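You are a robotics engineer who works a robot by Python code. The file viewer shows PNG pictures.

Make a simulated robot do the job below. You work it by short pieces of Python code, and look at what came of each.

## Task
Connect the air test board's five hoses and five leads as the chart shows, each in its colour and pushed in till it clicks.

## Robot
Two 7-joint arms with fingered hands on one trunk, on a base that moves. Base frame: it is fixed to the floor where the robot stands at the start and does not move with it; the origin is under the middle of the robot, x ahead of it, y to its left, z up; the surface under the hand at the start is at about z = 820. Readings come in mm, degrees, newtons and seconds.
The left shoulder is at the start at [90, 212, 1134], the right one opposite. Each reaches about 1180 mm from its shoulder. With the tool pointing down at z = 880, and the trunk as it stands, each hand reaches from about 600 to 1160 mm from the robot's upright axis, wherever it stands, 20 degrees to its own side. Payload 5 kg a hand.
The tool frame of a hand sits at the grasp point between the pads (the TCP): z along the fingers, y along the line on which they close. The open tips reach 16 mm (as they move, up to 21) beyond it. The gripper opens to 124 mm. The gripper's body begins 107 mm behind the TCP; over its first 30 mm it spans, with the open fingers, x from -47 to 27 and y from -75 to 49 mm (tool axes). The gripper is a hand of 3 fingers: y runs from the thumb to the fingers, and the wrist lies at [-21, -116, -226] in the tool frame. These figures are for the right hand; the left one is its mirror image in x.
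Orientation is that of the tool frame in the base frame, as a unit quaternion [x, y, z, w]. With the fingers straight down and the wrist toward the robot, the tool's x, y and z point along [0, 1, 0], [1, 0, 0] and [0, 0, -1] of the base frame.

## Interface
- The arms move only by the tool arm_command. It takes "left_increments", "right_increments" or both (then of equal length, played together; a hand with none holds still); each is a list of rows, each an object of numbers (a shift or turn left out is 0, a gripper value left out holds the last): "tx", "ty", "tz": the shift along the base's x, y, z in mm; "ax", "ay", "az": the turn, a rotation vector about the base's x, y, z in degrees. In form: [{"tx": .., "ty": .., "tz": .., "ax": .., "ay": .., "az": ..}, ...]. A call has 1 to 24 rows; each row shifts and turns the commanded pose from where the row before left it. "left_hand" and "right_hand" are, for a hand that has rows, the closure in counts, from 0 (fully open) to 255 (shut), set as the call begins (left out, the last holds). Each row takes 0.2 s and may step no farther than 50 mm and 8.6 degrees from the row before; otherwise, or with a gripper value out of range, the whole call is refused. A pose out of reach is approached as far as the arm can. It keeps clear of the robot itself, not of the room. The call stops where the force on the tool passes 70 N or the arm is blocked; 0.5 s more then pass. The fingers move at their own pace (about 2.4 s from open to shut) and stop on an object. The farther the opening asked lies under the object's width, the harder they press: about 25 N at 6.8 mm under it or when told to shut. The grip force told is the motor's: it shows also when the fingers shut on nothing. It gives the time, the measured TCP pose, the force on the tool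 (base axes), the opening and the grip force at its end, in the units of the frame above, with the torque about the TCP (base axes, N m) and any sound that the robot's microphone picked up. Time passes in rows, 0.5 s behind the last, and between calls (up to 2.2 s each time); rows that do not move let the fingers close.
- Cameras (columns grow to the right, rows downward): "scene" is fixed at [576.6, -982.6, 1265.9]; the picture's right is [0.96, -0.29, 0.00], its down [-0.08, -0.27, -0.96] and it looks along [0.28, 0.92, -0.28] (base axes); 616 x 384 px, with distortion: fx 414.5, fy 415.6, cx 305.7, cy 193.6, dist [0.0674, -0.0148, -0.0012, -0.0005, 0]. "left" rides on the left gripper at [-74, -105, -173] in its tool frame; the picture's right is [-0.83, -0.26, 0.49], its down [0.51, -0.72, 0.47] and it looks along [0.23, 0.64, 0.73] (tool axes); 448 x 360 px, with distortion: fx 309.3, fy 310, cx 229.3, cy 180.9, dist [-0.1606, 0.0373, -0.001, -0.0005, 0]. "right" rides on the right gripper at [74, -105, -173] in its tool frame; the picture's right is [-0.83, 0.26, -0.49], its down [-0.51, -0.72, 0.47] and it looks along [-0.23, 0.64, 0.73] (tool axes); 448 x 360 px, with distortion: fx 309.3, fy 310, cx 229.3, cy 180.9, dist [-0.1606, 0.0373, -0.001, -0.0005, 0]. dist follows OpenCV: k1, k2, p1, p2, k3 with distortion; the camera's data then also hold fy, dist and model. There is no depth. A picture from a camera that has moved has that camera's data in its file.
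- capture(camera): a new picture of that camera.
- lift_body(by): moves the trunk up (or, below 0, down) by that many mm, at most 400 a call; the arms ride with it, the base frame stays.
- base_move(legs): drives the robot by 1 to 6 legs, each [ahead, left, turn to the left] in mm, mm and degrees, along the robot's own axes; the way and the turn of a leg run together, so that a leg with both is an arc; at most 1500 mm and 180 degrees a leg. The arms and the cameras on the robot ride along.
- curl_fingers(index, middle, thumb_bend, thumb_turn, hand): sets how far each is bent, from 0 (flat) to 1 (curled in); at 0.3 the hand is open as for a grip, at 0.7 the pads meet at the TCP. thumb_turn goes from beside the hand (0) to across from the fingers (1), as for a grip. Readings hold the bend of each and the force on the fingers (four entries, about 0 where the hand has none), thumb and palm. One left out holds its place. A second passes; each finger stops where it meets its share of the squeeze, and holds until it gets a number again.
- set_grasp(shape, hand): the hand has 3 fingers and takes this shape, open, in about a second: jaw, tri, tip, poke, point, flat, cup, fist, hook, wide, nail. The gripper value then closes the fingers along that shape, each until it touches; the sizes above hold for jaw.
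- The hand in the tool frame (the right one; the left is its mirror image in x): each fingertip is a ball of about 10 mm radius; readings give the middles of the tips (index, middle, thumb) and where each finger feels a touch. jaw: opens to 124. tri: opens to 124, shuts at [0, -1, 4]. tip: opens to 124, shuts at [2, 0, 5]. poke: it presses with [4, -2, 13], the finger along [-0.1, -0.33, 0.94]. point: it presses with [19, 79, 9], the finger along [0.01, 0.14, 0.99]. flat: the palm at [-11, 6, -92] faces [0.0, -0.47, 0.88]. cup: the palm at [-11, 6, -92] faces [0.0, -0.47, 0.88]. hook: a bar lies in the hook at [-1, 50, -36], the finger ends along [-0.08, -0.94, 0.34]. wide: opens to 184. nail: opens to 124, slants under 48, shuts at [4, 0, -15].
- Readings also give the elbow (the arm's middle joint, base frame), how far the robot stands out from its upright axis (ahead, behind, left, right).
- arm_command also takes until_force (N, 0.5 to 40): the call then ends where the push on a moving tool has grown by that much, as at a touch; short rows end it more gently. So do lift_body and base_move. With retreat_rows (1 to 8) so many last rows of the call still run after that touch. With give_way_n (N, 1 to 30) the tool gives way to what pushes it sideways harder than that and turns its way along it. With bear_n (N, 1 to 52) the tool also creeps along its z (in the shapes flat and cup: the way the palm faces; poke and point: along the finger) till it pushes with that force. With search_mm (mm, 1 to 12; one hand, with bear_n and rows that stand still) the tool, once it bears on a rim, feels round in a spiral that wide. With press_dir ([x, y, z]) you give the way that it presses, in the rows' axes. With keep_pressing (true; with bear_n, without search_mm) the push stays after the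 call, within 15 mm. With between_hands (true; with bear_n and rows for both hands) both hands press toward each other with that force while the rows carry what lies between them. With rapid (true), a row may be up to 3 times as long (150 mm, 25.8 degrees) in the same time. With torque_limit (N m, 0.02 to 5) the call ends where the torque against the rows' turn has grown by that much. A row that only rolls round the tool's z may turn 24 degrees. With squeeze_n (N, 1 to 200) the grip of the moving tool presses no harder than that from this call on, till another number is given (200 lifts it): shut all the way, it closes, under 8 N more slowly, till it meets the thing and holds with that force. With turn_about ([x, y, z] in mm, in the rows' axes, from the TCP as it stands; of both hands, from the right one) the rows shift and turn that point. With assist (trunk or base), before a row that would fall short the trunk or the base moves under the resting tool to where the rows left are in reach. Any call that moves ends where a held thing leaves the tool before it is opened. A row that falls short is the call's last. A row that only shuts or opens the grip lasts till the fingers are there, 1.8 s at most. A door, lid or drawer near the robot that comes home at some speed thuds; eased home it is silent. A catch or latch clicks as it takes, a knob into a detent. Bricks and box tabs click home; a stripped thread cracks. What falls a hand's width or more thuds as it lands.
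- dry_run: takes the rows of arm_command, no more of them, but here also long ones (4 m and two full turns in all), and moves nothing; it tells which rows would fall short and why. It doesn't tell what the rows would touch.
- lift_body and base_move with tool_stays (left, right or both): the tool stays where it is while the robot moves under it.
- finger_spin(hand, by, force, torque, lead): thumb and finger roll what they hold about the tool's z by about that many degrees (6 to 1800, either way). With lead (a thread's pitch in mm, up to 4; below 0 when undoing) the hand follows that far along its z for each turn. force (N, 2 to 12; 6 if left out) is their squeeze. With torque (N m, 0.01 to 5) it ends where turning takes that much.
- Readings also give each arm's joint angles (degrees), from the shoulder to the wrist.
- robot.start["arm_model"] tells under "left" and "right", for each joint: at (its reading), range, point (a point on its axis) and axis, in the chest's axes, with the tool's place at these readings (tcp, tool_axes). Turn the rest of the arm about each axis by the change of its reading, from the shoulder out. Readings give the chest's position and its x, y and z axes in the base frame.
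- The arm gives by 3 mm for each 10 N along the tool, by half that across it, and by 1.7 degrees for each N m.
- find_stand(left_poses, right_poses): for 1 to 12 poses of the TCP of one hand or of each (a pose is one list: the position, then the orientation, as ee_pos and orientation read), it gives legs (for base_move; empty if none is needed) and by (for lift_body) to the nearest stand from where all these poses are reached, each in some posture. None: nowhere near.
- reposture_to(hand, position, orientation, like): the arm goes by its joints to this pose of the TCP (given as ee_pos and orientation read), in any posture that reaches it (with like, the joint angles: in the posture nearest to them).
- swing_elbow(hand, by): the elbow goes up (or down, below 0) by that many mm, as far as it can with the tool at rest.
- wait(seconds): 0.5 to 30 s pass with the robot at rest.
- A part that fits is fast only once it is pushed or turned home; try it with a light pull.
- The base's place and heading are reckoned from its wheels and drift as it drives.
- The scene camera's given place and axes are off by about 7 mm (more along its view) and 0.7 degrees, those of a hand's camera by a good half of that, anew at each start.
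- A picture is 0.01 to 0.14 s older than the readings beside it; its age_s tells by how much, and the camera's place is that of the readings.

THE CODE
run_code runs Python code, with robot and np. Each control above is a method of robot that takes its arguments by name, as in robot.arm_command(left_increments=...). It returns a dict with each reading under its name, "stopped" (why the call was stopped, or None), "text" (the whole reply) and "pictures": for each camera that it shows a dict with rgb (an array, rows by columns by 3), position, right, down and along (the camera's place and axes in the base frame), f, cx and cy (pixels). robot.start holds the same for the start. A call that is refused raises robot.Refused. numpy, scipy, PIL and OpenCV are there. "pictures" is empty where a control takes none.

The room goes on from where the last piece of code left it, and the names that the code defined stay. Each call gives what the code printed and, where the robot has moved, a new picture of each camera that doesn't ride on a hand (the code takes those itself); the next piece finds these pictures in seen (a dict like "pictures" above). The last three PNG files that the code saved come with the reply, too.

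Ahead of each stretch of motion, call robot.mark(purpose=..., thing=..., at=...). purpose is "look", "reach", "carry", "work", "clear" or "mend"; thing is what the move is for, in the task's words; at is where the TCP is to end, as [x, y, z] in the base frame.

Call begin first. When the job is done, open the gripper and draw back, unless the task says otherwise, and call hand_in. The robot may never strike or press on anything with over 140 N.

Request:
begin()

```text
The code runs in /workdir/runs/start0.
clock: 0.0
left_ee_pos: [584.7, 573.2, 1201.6]
left_orientation: [0.707, 0.707, 0.0, 0.001]
left_force: [-0.2, -0.5, 0.2]
left_moment: [0.0, 0.0, -0.03]
left_opening: 123.5
left_grip_force: 0.0
left_shape: jaw
left_bend: [0.3, 0.3, 0.3, 0.97]
left_finger forces: [0.0, 0.1, 0.0, 0.0, 0.0, 0.0]
left_fingertips: [[-9.2, 71.1, 3.7], [16.5, 71.3, 5.2], [0.5, -72.6, 1.9]]
left_joint angles: [49.2, 93.2, 20.1, 105.8, 92.4, -87.8, 16.9]
left_elbow: [110.5, 692.4, 1180.8]
right_ee_pos: [760.3, -40.8, 1236.8]
right_orientation: [0.708, 0.706, 0.0, 0.0]
right_force: [-0.4, 0.6, 0.3]
right_moment: [0.0, 0.01, 0.0]
right_opening: 123.7
right_grip_force: 0.0
right_shape: jaw
right_bend: [0.3, 0.3, 0.3, 0.97]
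right_finger forces: [0.0, 0.1, 0.1, 0.1, 0.0, 0.0]
right_fingertips: [[9.5, 71.2, 4.4], [-16.3, 72.0, 5.4], [-0.3, -72.0, 1.9]]
right_joint angles: [125.2, 23.4, -49.1, 97.4, 57.8, -115.2, 54.8]
right_elbow: [540.6, -375.7, 1167.3]
trunk travel left (down, up): [-325.0, 238.0]
robot x, y, heading: [-2.0, -1.6, -0.2]
stands out: [856.0, 289.0, 763.0, 469.0]
chest position: [72.9, 0.4, 1144.7]
chest axes: [[0.8311, 0.0, -0.5561], [0.0, 1.0, 0.0], [0.5561, 0.0, 0.8311]]
at 0 s; pictures: scene
```

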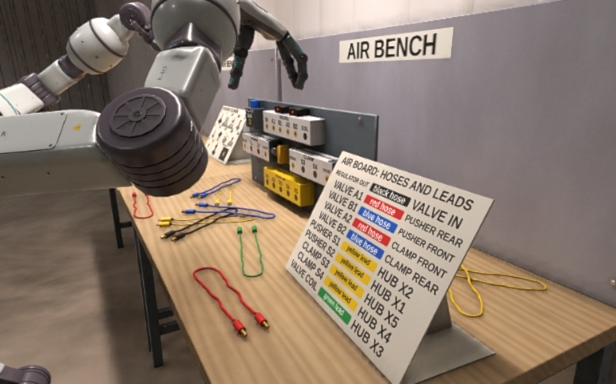

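```python
from PIL import Image
import cv2
print(robot.start.keys())
print(robot.start['text'])
print(robot.start['arm_model'])
def save(p,name,s=2):
    im=Image.fromarray(p['rgb']); im=im.resize((im.width*s,im.height*s),Image.LANCZOS); im.save(name)
P0={}
for c in ['scene','left','right']:
    r=robot.capture(camera=c)
    p=r['pictures'][c]; P0[c]=p
    print(c,{k:v for k,v in p.items() if k!='rgb'})
    save(p,c+'.png',3)
```

```text
dict_keys(['stopped', 'text', 'clock', 'left_ee_pos', 'left_orientation', 'left_force', 'left_moment', 'left_opening', 'left_grip_force', 'left_shape', 'left_bend', 'left_finger forces', 'left_fingertips', 'left_joint angles', 'left_elbow', 'right_ee_pos', 'right_orientation', 'right_force', 'right_moment', 'right_opening', 'right_grip_force', 'right_shape', 'right_bend', 'right_finger forces', 'right_fingertips', 'right_joint angles', 'right_elbow', 'trunk travel left (down, up)', 'robot x, y, heading', 'stands out', 'chest position', 'chest axes', 'pictures', 'arm_model'])
clock: 0.0
left_ee_pos: [584.7, 573.2, 1201.6]
left_orientation: [0.707, 0.707, 0.0, 0.001]
left_force: [-0.2, -0.5, 0.2]
left_moment: [0.0, 0.0, -0.03]
left_opening: 123.5
left_grip_force: 0.0
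left_shape: jaw
left_bend: [0.3, 0.3, 0.3, 0.97]
left_finger forces: [0.0, 0.1, 0.0, 0.0, 0.0, 0.0]
left_fingertips: [[-9.2, 71.1, 3.7], [16.5, 71.3, 5.2], [0.5, -72.6, 1.9]]
left_joint angles: [49.2, 93.2, 20.1, 105.8, 92.4, -87.8, 16.9]
left_elbow: [110.5, 692.4, 1180.8]
right_ee_pos: [760.3, -40.8, 1236.8]
right_orientation: [0.708, 0.706, 0.0, 0.0]
right_force: [-0.4, 0.6, 0.3]
right_moment: [0.0, 0.01, 0.0]
right_opening: 123.7
right_grip_force: 0.0
right_shape: jaw
right_bend: [0.3, 0.3, 0.3, 0.97]
right_finger forces: [0.0, 0.1, 0.1, 0.1, 0.0, 0.0]
right_fingertips: [[9.5, 71.2, 4.4], [-16.3, 72.0, 5.4], [-0.3, -72.0, 1.9]]
right_joint angles: [125.2, 23.4, -49.1, 97.4, 57.8, -115.2, 54.8]
right_elbow: [540.6, -375.7, 1167.3]
trunk travel left (down, up): [-325.0, 238.0]
robot x, y, heading: [-2.0, -1.6, -0.2]
stands out: [856.0, 289.0, 763.0, 469.0]
chest position: [72.9, 0.4, 1144.7]
chest axes: [[0.8311, 0.0, -0.5561], [0.0, 1.0, 0.0], [0.5561, 0.0, 0.8311]]
{'left': {'at': [49.22, 93.18, 20.1, 105.83, 92.44, -87.75, 16.92], 'range': [[-66.0, 170.0], [-23.0, 147.0], [-147.0, 147.0], [2.0, 144.0], [-164.0, 164.0], [-115.0, 115.0], [-172.0, 172.0]], 'point': [[20.0, 127.9, 0.0], [20.0, 211.7, 0.0], [14.0, 355.0, 5.2], [12.6, 688.7, 50.9], [64.3, 681.9, 187.1], [169.8, 594.6, 454.3], [221.8, 594.6, 436.2]], 'axis': [[0.0, -1.0, 0.0], [0.6531, 0.0, 0.7573], [0.042, -0.9985, -0.0363], [0.9345, 0.0521, -0.3521], [-0.3515, 0.2907, -0.8899], [-0.0957, -0.9567, -0.2748], [-0.9443, 0.0, 0.329]], 'slides': [False, False, False, False, False, False, False], 'tcp': [391.5, 573.3, 331.3], 'tool_axes': [[0.0, 1.0, 0.0], [0.8311, 0.0, 0.5562], [0.5562, 0.0, -0.8311]]}, 'right': {'at': [125.22, 23.38, -49.06, 97.44, 57.77, -115.17, 54.75], 'range': [[-66.0, 170.0], [-23.0, 147.0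], [-147.0, 147.0], [2.0, 144.0], [-164.0, 164.0], [-115.0, 115.0], [-172.0, 172.0]], 'point': [[20.0, -128.0, 0.0], [20.0, -211.7, 0.0], [127.6, -268.7, 76.0], [373.9, -376.7, 278.7], [367.6, -283.2, 390.4], [298.9, -61.3, 580.7], [350.8, -61.3, 562.6]], 'axis': [[0.0, -1.0, 0.0], [0.5768, 0.0, -0.8169], [0.7498, -0.3968, 0.5294], [-0.6481, -0.6015, 0.467], [-0.229, 0.7388, 0.6338], [0.2687, -0.5778, 0.7707], [0.9442, -0.0003, -0.3294]], 'slides': [False, False, False, False, False, False, False], 'tcp': [520.5, -40.0, 457.6], 'tool_axes': [[0.0006, 1.0, 0.0007], [0.8313, -0.0009, 0.5558], [0.5558, 0.0003, -0.8313]]}}
scene {'position': array([ 576.6, -982.6, 1265.9]), 'right': array([ 0.9564, -0.292 ,  0.    ]), 'down': array([-0.0831, -0.2722, -0.9586]), 'along': array([ 0.2799,  0.9169, -0.2846]), 'f': 414.5, 'cx': 305.7, 'cy': 193.6, 'fy': 415.6, 'dist': array([ 0.0674, -0.0148, -0.0012, -0.0005,  0.    ]), 'model': 'radial', 'age_s': 0.072}
left {'position': array([ 478.6,  499.1, 1374.7]), 'right': array([-0.2614, -0.83  , -0.4927]), 'down': array([-0.7206,  0.5074, -0.4725]), 'along': array([ 0.6421,  0.2316, -0.7308]), 'f': 309.3, 'cx': 229.3, 'cy': 180.9, 'fy': 310.0, 'dist': array([-0.1606,  0.0373, -0.001 , -0.0005,  0.    ]), 'model': 'radial', 'age_s': 0.029}
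right {'position': array([ 655.8,   33.8, 1410.2]), 'right': array([ 0.2611, -0.8308,  0.4915]), 'down': array([-0.7229, -0.5057, -0.4708]), 'along': array([ 0.6397, -0.2324, -0.7326]), 'f': 309.3, 'cx': 229.3, 'cy': 180.9, 'fy': 310.0, 'dist': array([-0.1606,  0.0373, -0.001 , -0.0005,  0.    ]), 'model': 'radial', 'age_s': 0.016}
at 0 s; pictures: scene.png, left.png, right.png
```

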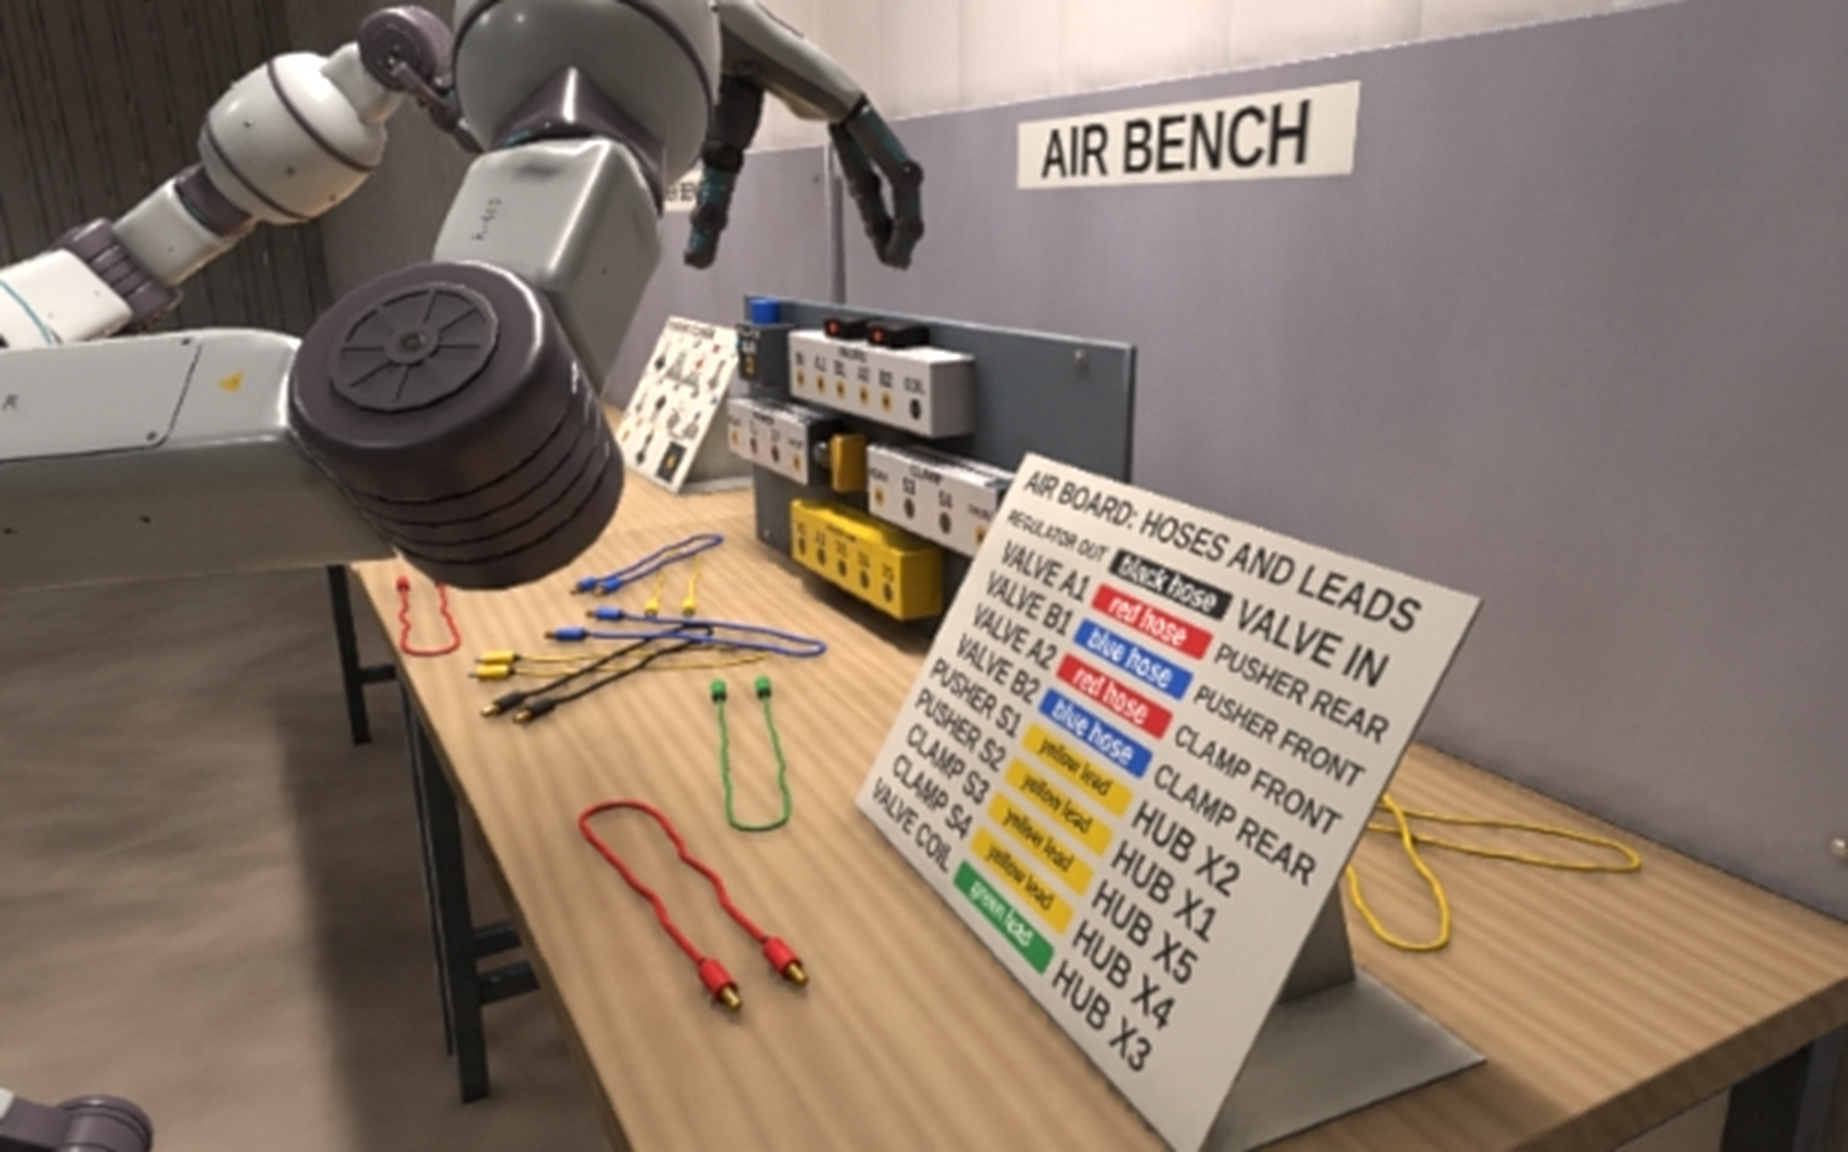

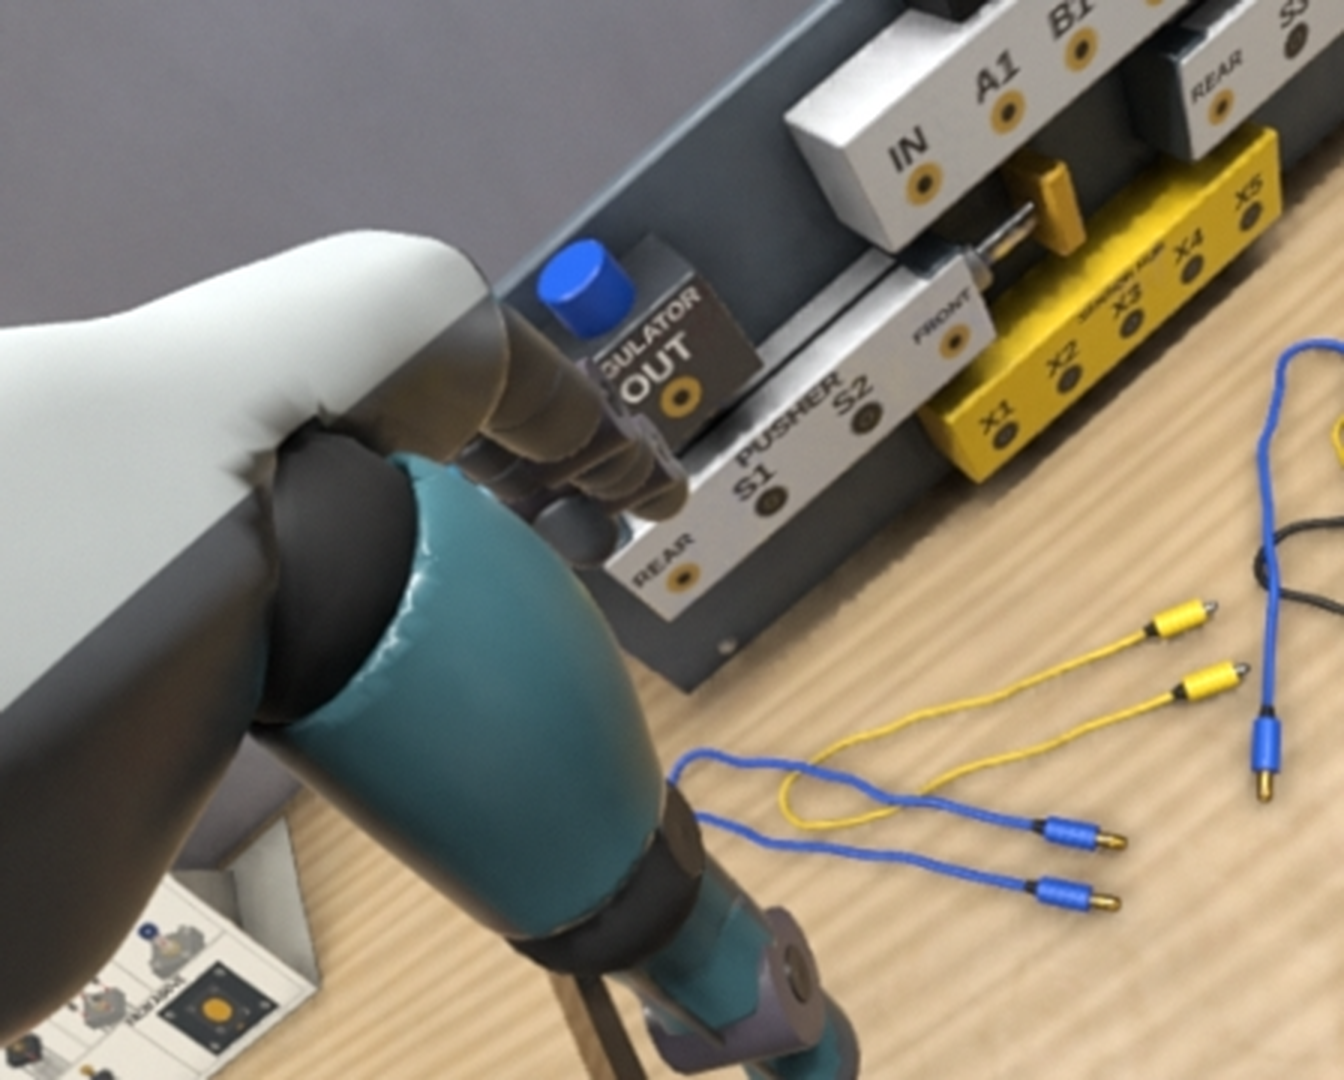

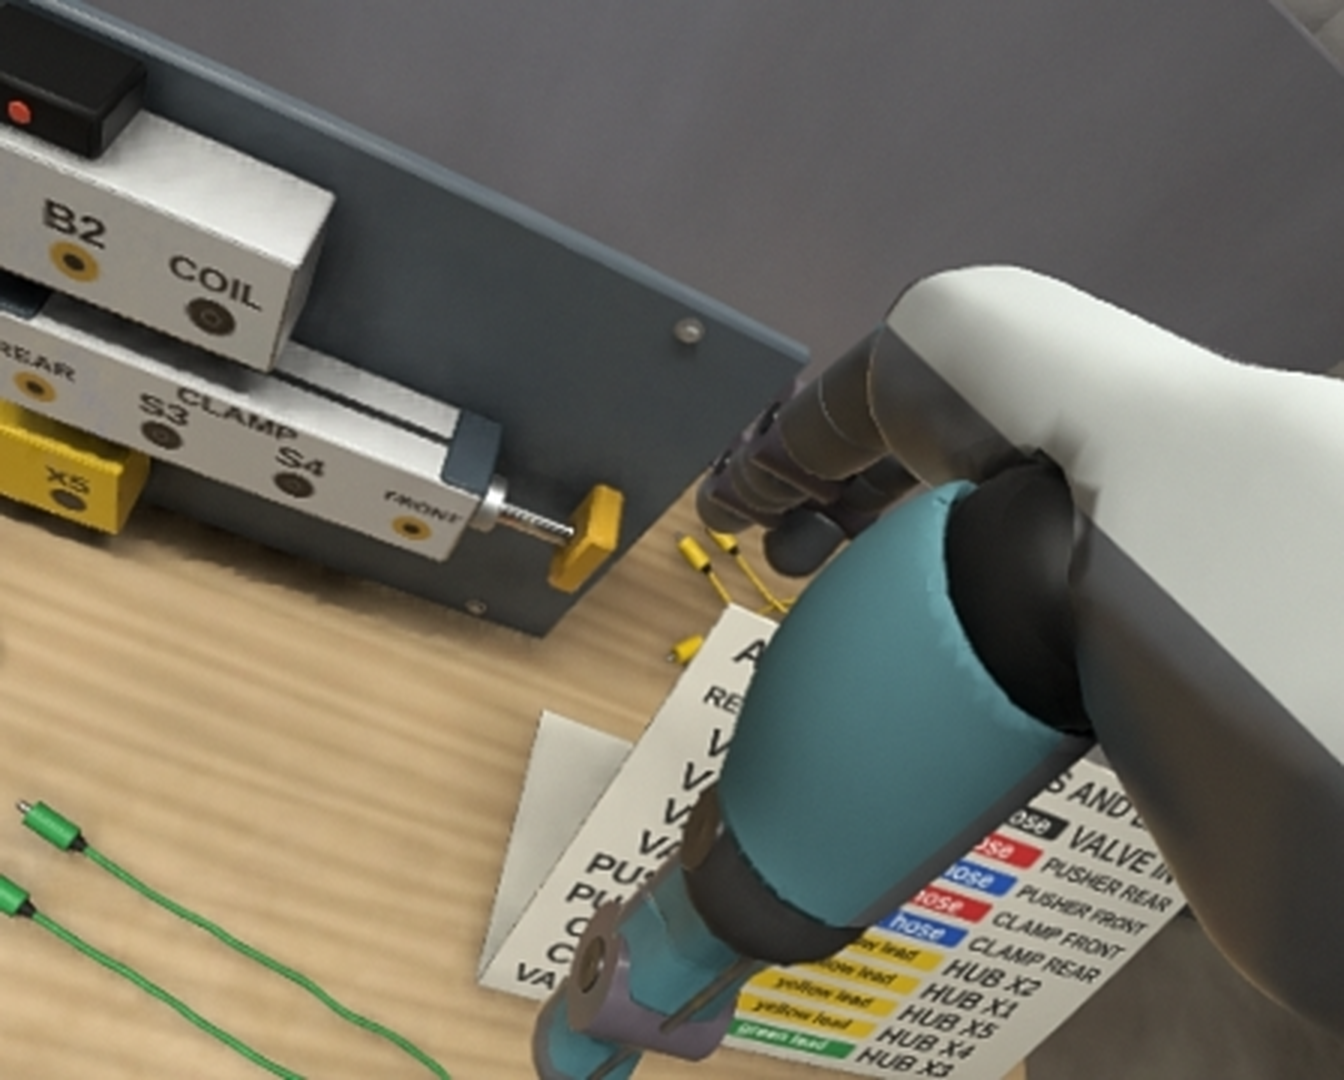

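```python
from scipy.spatial.transform import Rotation as Rot
from PIL import ImageDraw
def Kmat(p): return np.array([[p['f'],0,p['cx']],[0,p['fy'],p['cy']],[0,0,1.]])
def Rc(p):
    R=np.array([p['right'],p['down'],p['along']],float)
    u,s,vt=np.linalg.svd(R); return u@vt
def proj(p,X):
    X=np.atleast_2d(np.array(X,float)); c=(X-p['position'])@Rc(p).T
    x=c[:,0]/c[:,2]; y=c[:,1]/c[:,2]; k1,k2,p1,p2,k3=p['dist']; r2=x*x+y*y
    d=1+k1*r2+k2*r2*r2+k3*r2**3
    xd=x*d+2*p1*x*y+p2*(r2+2*x*x); yd=y*d+p1*(r2+2*y*y)+2*p2*x*y
    uv=np.c_[p['f']*xd+p['cx'],p['fy']*yd+p['cy']]
    uv[(c[:,2]<=0)|(r2>1.6)]=-1e4
    return uv
def ray(p,u,v):
    n=cv2.undistortPointsIter(np.array([[[u,v]]],float),Kmat(p),np.array(p['dist'],float),None,None,(3,100,1e-10))[0,0]
    d=Rc(p).T@np.array([n[0],n[1],1]); return d/np.linalg.norm(d)
def onplane(p,u,v,val=820,ax=2):
    d=ray(p,u,v); o=np.array(p['position'],float); return o+d*(val-o[ax])/d[ax]
def tri(obs):
    A=np.zeros((3,3));b=np.zeros(3)
    for p,u,v in obs:
        d=ray(p,u,v);M=np.eye(3)-np.outer(d,d);A+=M;b+=M@p['position']
    X=np.linalg.solve(A,b)
    return X,[np.round(proj(p,X)[0]-[u,v],1) for p,u,v in obs]
def ortho(p,x0,x1,y0,y1,z=825,s=1.0,grid=100):
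    # up = +x, left=+y
    xs=np.arange(x1,x0,-1/s); ys=np.arange(y1,y0,-1/s)
    X,Y=np.meshgrid(xs,ys,indexing='ij')
    uv=proj(p,np.c_[X.ravel(),Y.ravel(),np.full(X.size,z)]).astype(np.float32)
    im=cv2.remap(p['rgb'],uv[:,0].reshape(X.shape),uv[:,1].reshape(X.shape),cv2.INTER_CUBIC)
    im=np.ascontiguousarray(im)
    if grid:
        ov=im.copy()
        for x in range(int(np.ceil(x0/grid)*grid),int(x1),grid):
            r=int(round((x1-x)*s)); cv2.line(ov,(0,r),(im.shape[1],r),(255,255,255),1); cv2.putText(im,str(x),(2,r-2),0,0.45,(0,255,255),1);cv2.putText(ov,str(x),(2,r-2),0,0.45,(0,255,255),1)
        for y in range(int(np.ceil(y0/grid)*grid),int(y1),grid):
            c=int(round((y1-y)*s)); cv2.line(ov,(c,0),(c,im.shape[0]),(255,255,255),1); cv2.putText(im,str(y),(c+2,12),0,0.45,(0,255,255),1);cv2.putText(ov,str(y),(c+2,12),0,0.45,(0,255,255),1)
        im=cv2.addWeighted(im,0.7,ov,0.3,0)
    return im
Image.fromarray(ortho(P0['scene'],450,1400,-750,1050,s=1.0)).save('a.png')
a=ortho(P0['left'],450,1400,-750,1050,s=1.0); b=ortho(P0['right'],450,1400,-750,1050,s=1.0)
m=np.where(a.sum(2,keepdims=True)>b.sum(2,keepdims=True),a,b)
Image.fromarray(m).save('b.png')
def crop(p,u0,v0,u1,v1,s,name,grid=0):
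    im=Image.fromarray(p['rgb']).crop((u0,v0,u1,v1)); im=im.resize((im.width*s,im.height*s),Image.BICUBIC)
    if grid:
        d=ImageDraw.Draw(im)
        for u in range(int(np.ceil(u0/grid)*grid),u1,grid):
            x=(u-u0+0.5)*s; d.line([(x,0),(x,8)],fill=(0,255,255)); d.text((x+2,8),str(u),fill=(0,255,255))
        for v in range(int(np.ceil(v0/grid)*grid),v1,grid):
            y=(v-v0+0.5)*s; d.line([(0,y),(8,y)],fill=(0,255,255)); d.text((10,y-5),str(v),fill=(0,255,255))
    im.save(name); return im
crop(P0['scene'],110,90,360,260,7,'c.png',10)
```

```text
at 0 s; pictures: a.png, b.png, c.png
```

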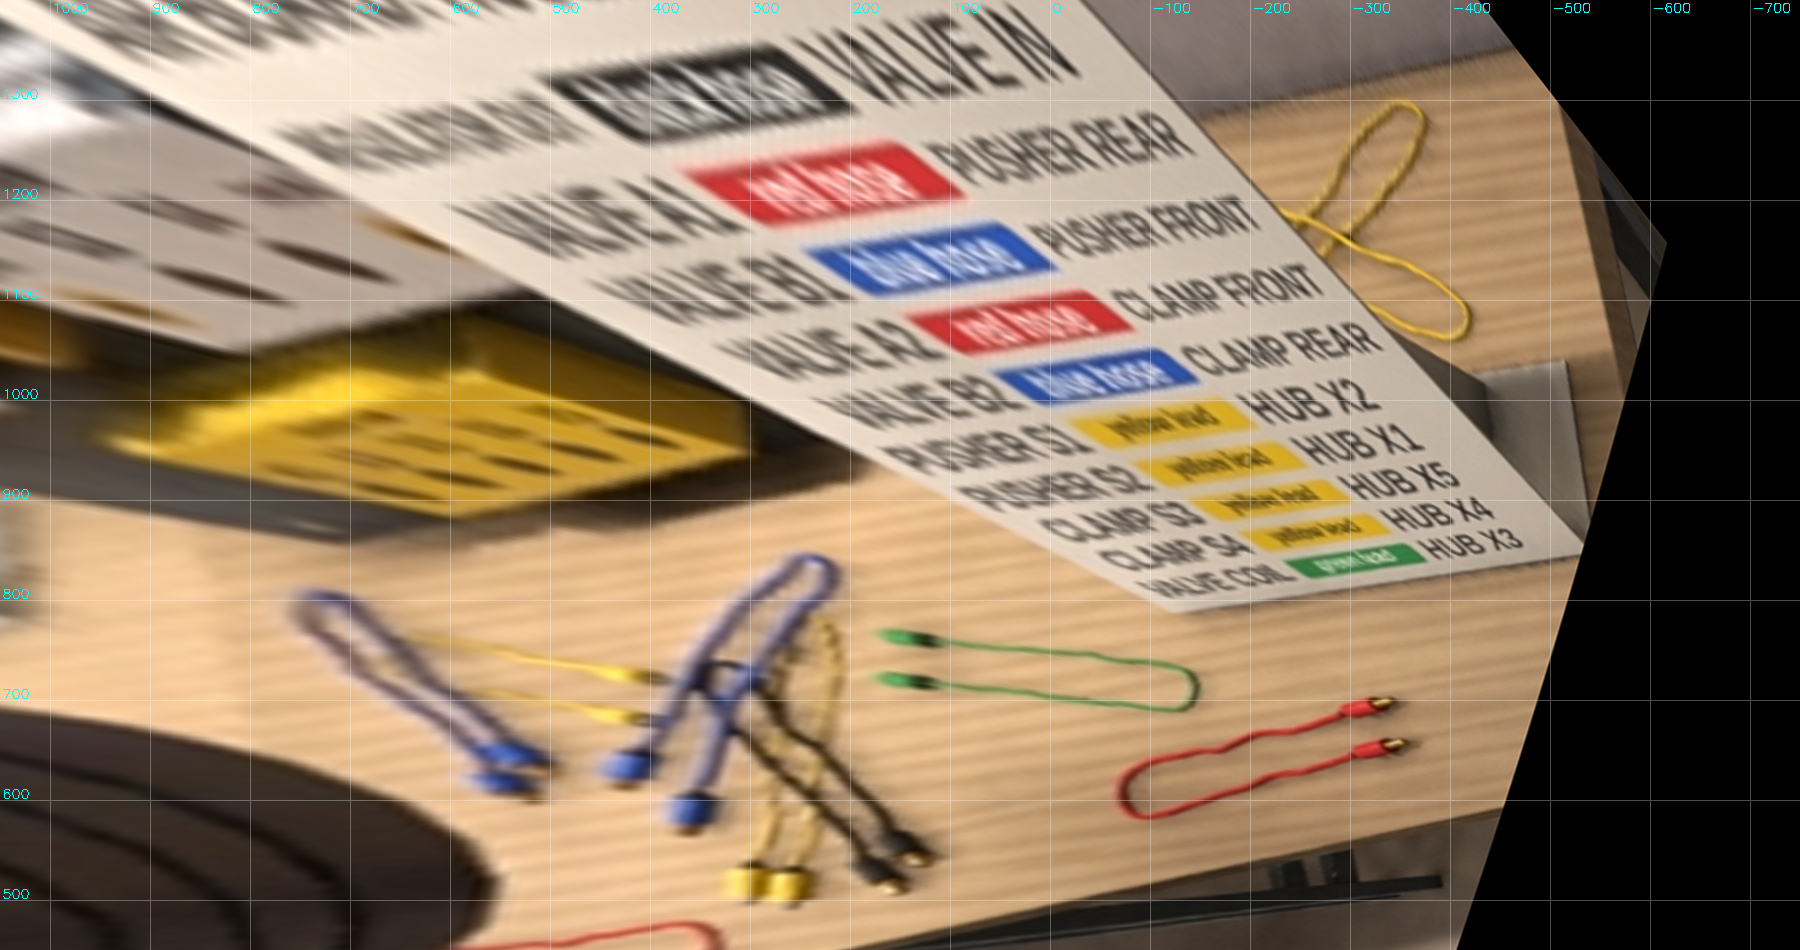

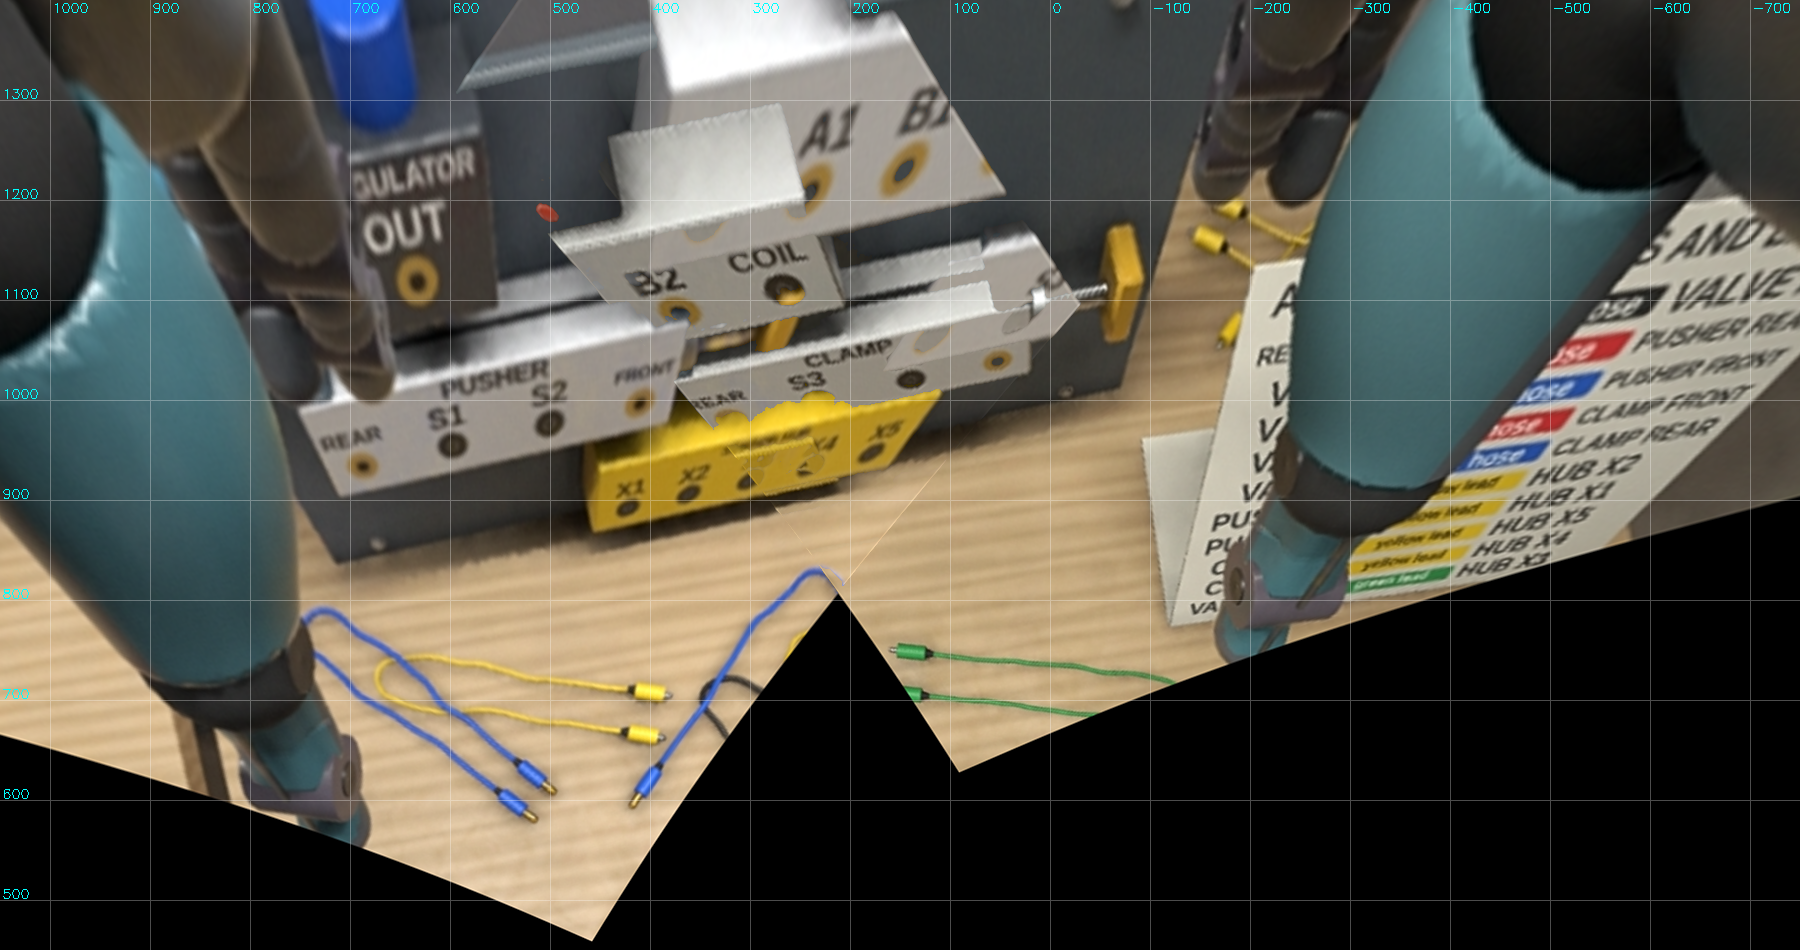

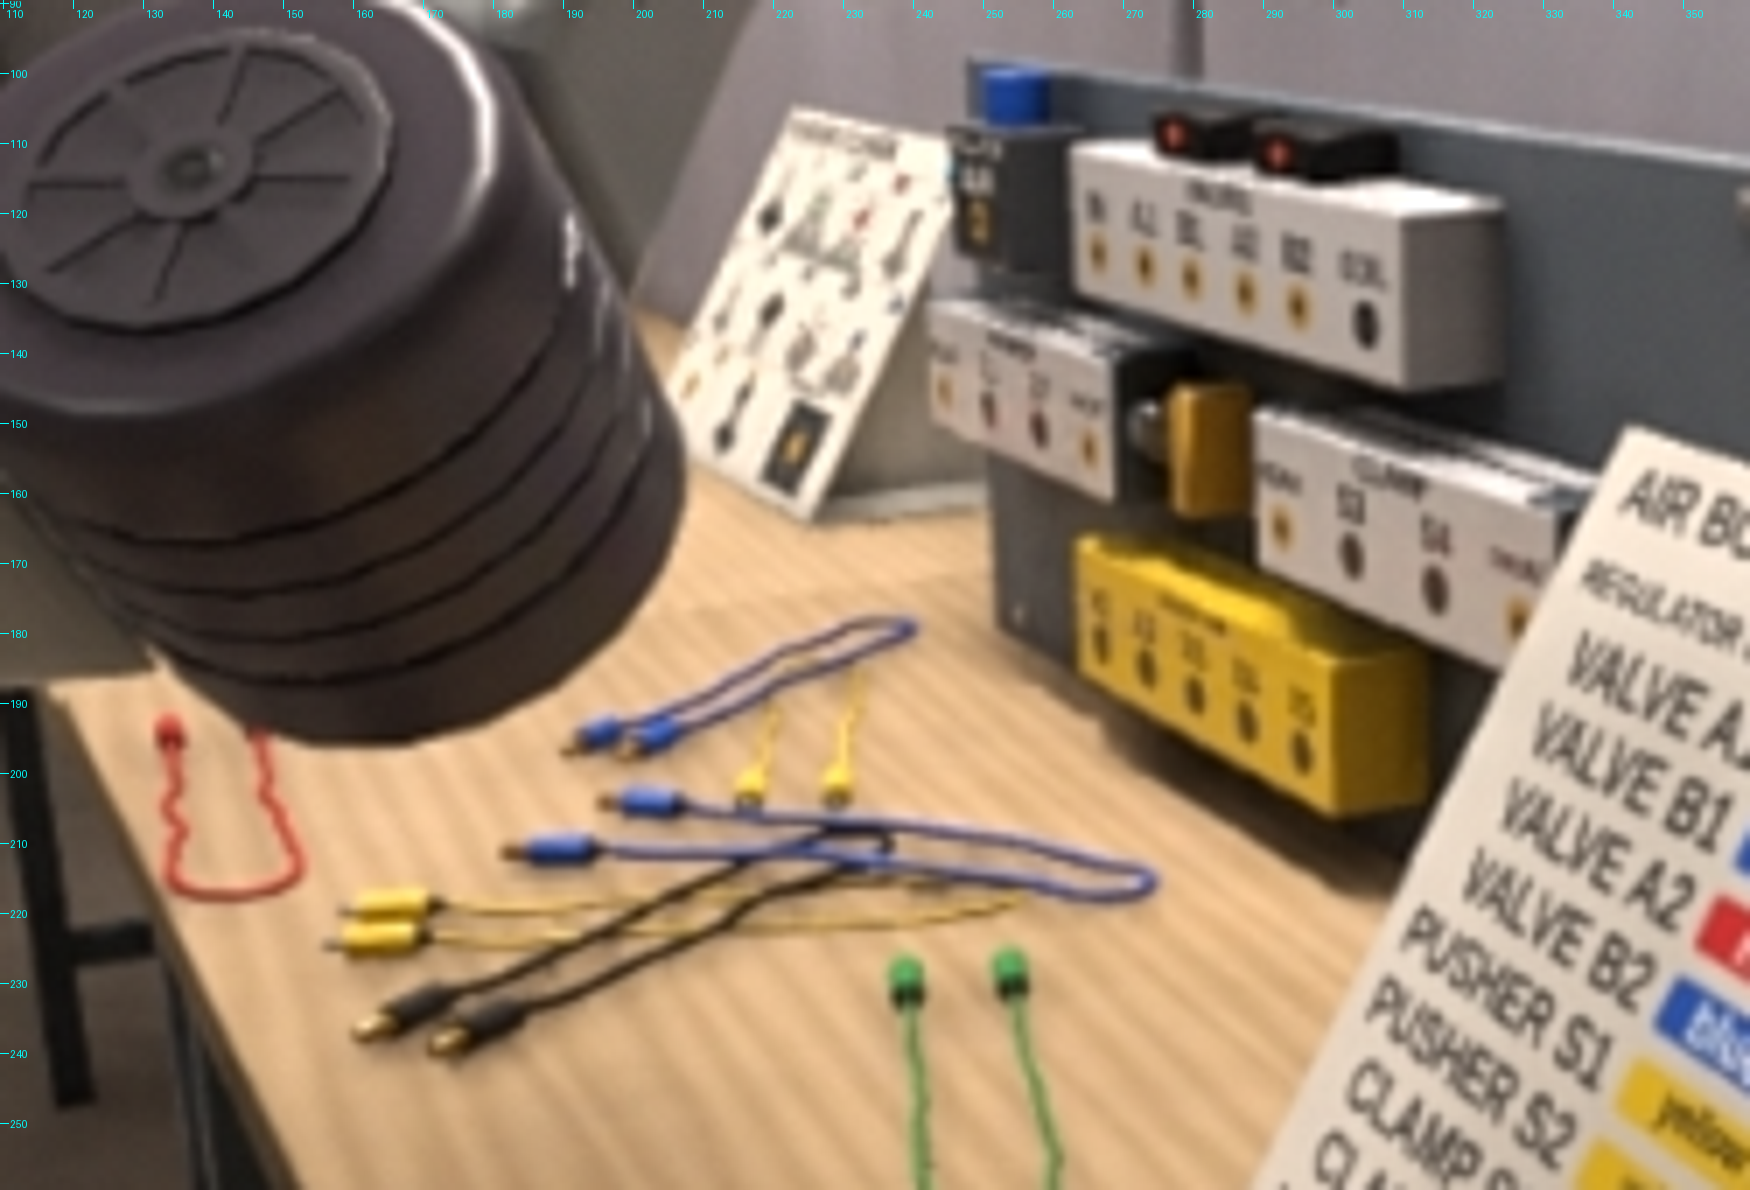

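```python
L3={'IN':(925,184),'A1':(1008,111),'B1':(1081,51),'OUT':(681,397),'PR':(683,577),'S1':(770,500),'S2':(866,416),'PF':(954,342),'X1':(1004,435),'X2':(1069,379),'X3':(1131,323),'X4':(1191,269),'X5':(1250,215),'CR':(1221,106),'S3':(1295,41)}
R3={'B2':(74,262),'COIL':(210,316),'CR':(35,387),'S3':(161,435),'S4':(294,484),'CF':(411,528),'X5':(67,499)}
S7={'OUT':(980,224),'IN':(1098,254),'A1':(1145,268),'B1':(1191,281),'A2':(1244,294),'B2':(1297,308),'COIL':(1366,325),'PR':(945,392),'S1':(990,408),'S2':(1039,429),'PF':(1089,448),'CR':(1281,527),'S3':(1351,556),'S4':(1435,589),'CF':(1520,620),'X1':(1101,645),'X2':(1147,670),'X3':(1195,695),'X4':(1246,722),'X5':(1301,751)}
O0={'left':{k:((x+.5)/3-.5,(y+.5)/3-.5) for k,(x,y) in L3.items()},'right':{k:((x+.5)/3-.5,(y+.5)/3-.5) for k,(x,y) in R3.items()},'scene':{k:(110+(x+.5)/7-.5,90+(y+.5)/7-.5) for k,(x,y) in S7.items()}}
for k in S7:
    obs=[(P0[c],*O0[c][k]) for c in O0 if k in O0[c]]
    if len(obs)>1:
        X,e=tri(obs); print(k,np.round(X,1),e)
crop(P0['scene'],280,140,500,384,6,'c.png',10)
crop(P0['left'],200,160,448,340,6,'a.png',10)
crop(P0['right'],180,140,300,260,10,'b.png',10)
```

```text
OUT [ 829.9  571.8 1078.2] [array([-1.5, -2.4]), array([-0.7,  0.9])]
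IN [ 861.4  414.9 1080.9] [array([-1.2, -2.1]), array([-0.6,  0.9])]
A1 [ 872.9  359.7 1081.6] [array([-0.9, -1.6]), array([-0.5,  0.7])]
B1 [ 883.1  310.3 1081.5] [array([-0.9, -1.7]), array([-0.5,  0.7])]
B2 [ 906.4  224.5 1079.9] [array([ 2.8, -3.1]), array([-1.5,  0.9])]
COIL [ 919.5  165.8 1080.2] [array([ 2.8, -3.2]), array([-1.5,  1.1])]
PR [815.3 636.2 977.8] [array([-1.7, -2.8]), array([-1.1,  1. ])]
S1 [829.5 570.7 979.4] [array([-1.7, -2.8]), array([-1.1,  1. ])]
S2 [843.7 499.8 980.5] [array([-1.5, -2.4]), array([-0.9,  0.9])]
PF [856.6 435.6 981.3] [array([-1.6, -2.7]), array([-1.1,  1.1])]
CR [896.6 233.5 985.8] [array([-3.5,  0.4]), array([6.1, 0.8]), array([-2.7, -0.1])]
S3 [910.4 170.8 985.6] [array([-3.6,  0.8]), array([5.9, 0.6]), array([-2.8, -0.1])]
S4 [931.4 110.9 980.4] [array([ 2.5, -3. ]), array([-1.8,  1.1])]
CF [944.7  46.9 981.6] [array([ 2.7, -3.2]), array([-2.1,  1.4])]
X1 [858.1 430.3 880.7] [array([-1.5, -2.5]), array([-1.2,  1. ])]
X2 [869.7 375.1 881. ] [array([-1.5, -2.5]), array([-1.3,  1.1])]
X3 [881.2 320.6 882.2] [array([-1.4, -2.4]), array([-1.2,  1.1])]
X4 [892.6 266.5 883.2] [array([-1.4, -2.3]), array([-1.2,  1.1])]
X5 [900.4 219.6 886.3] [array([-3.6,  0.2]), array([5.7, 0.7]), array([-2.9, -0.1])]
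at 0 s; pictures: c.png, a.png, b.png
```

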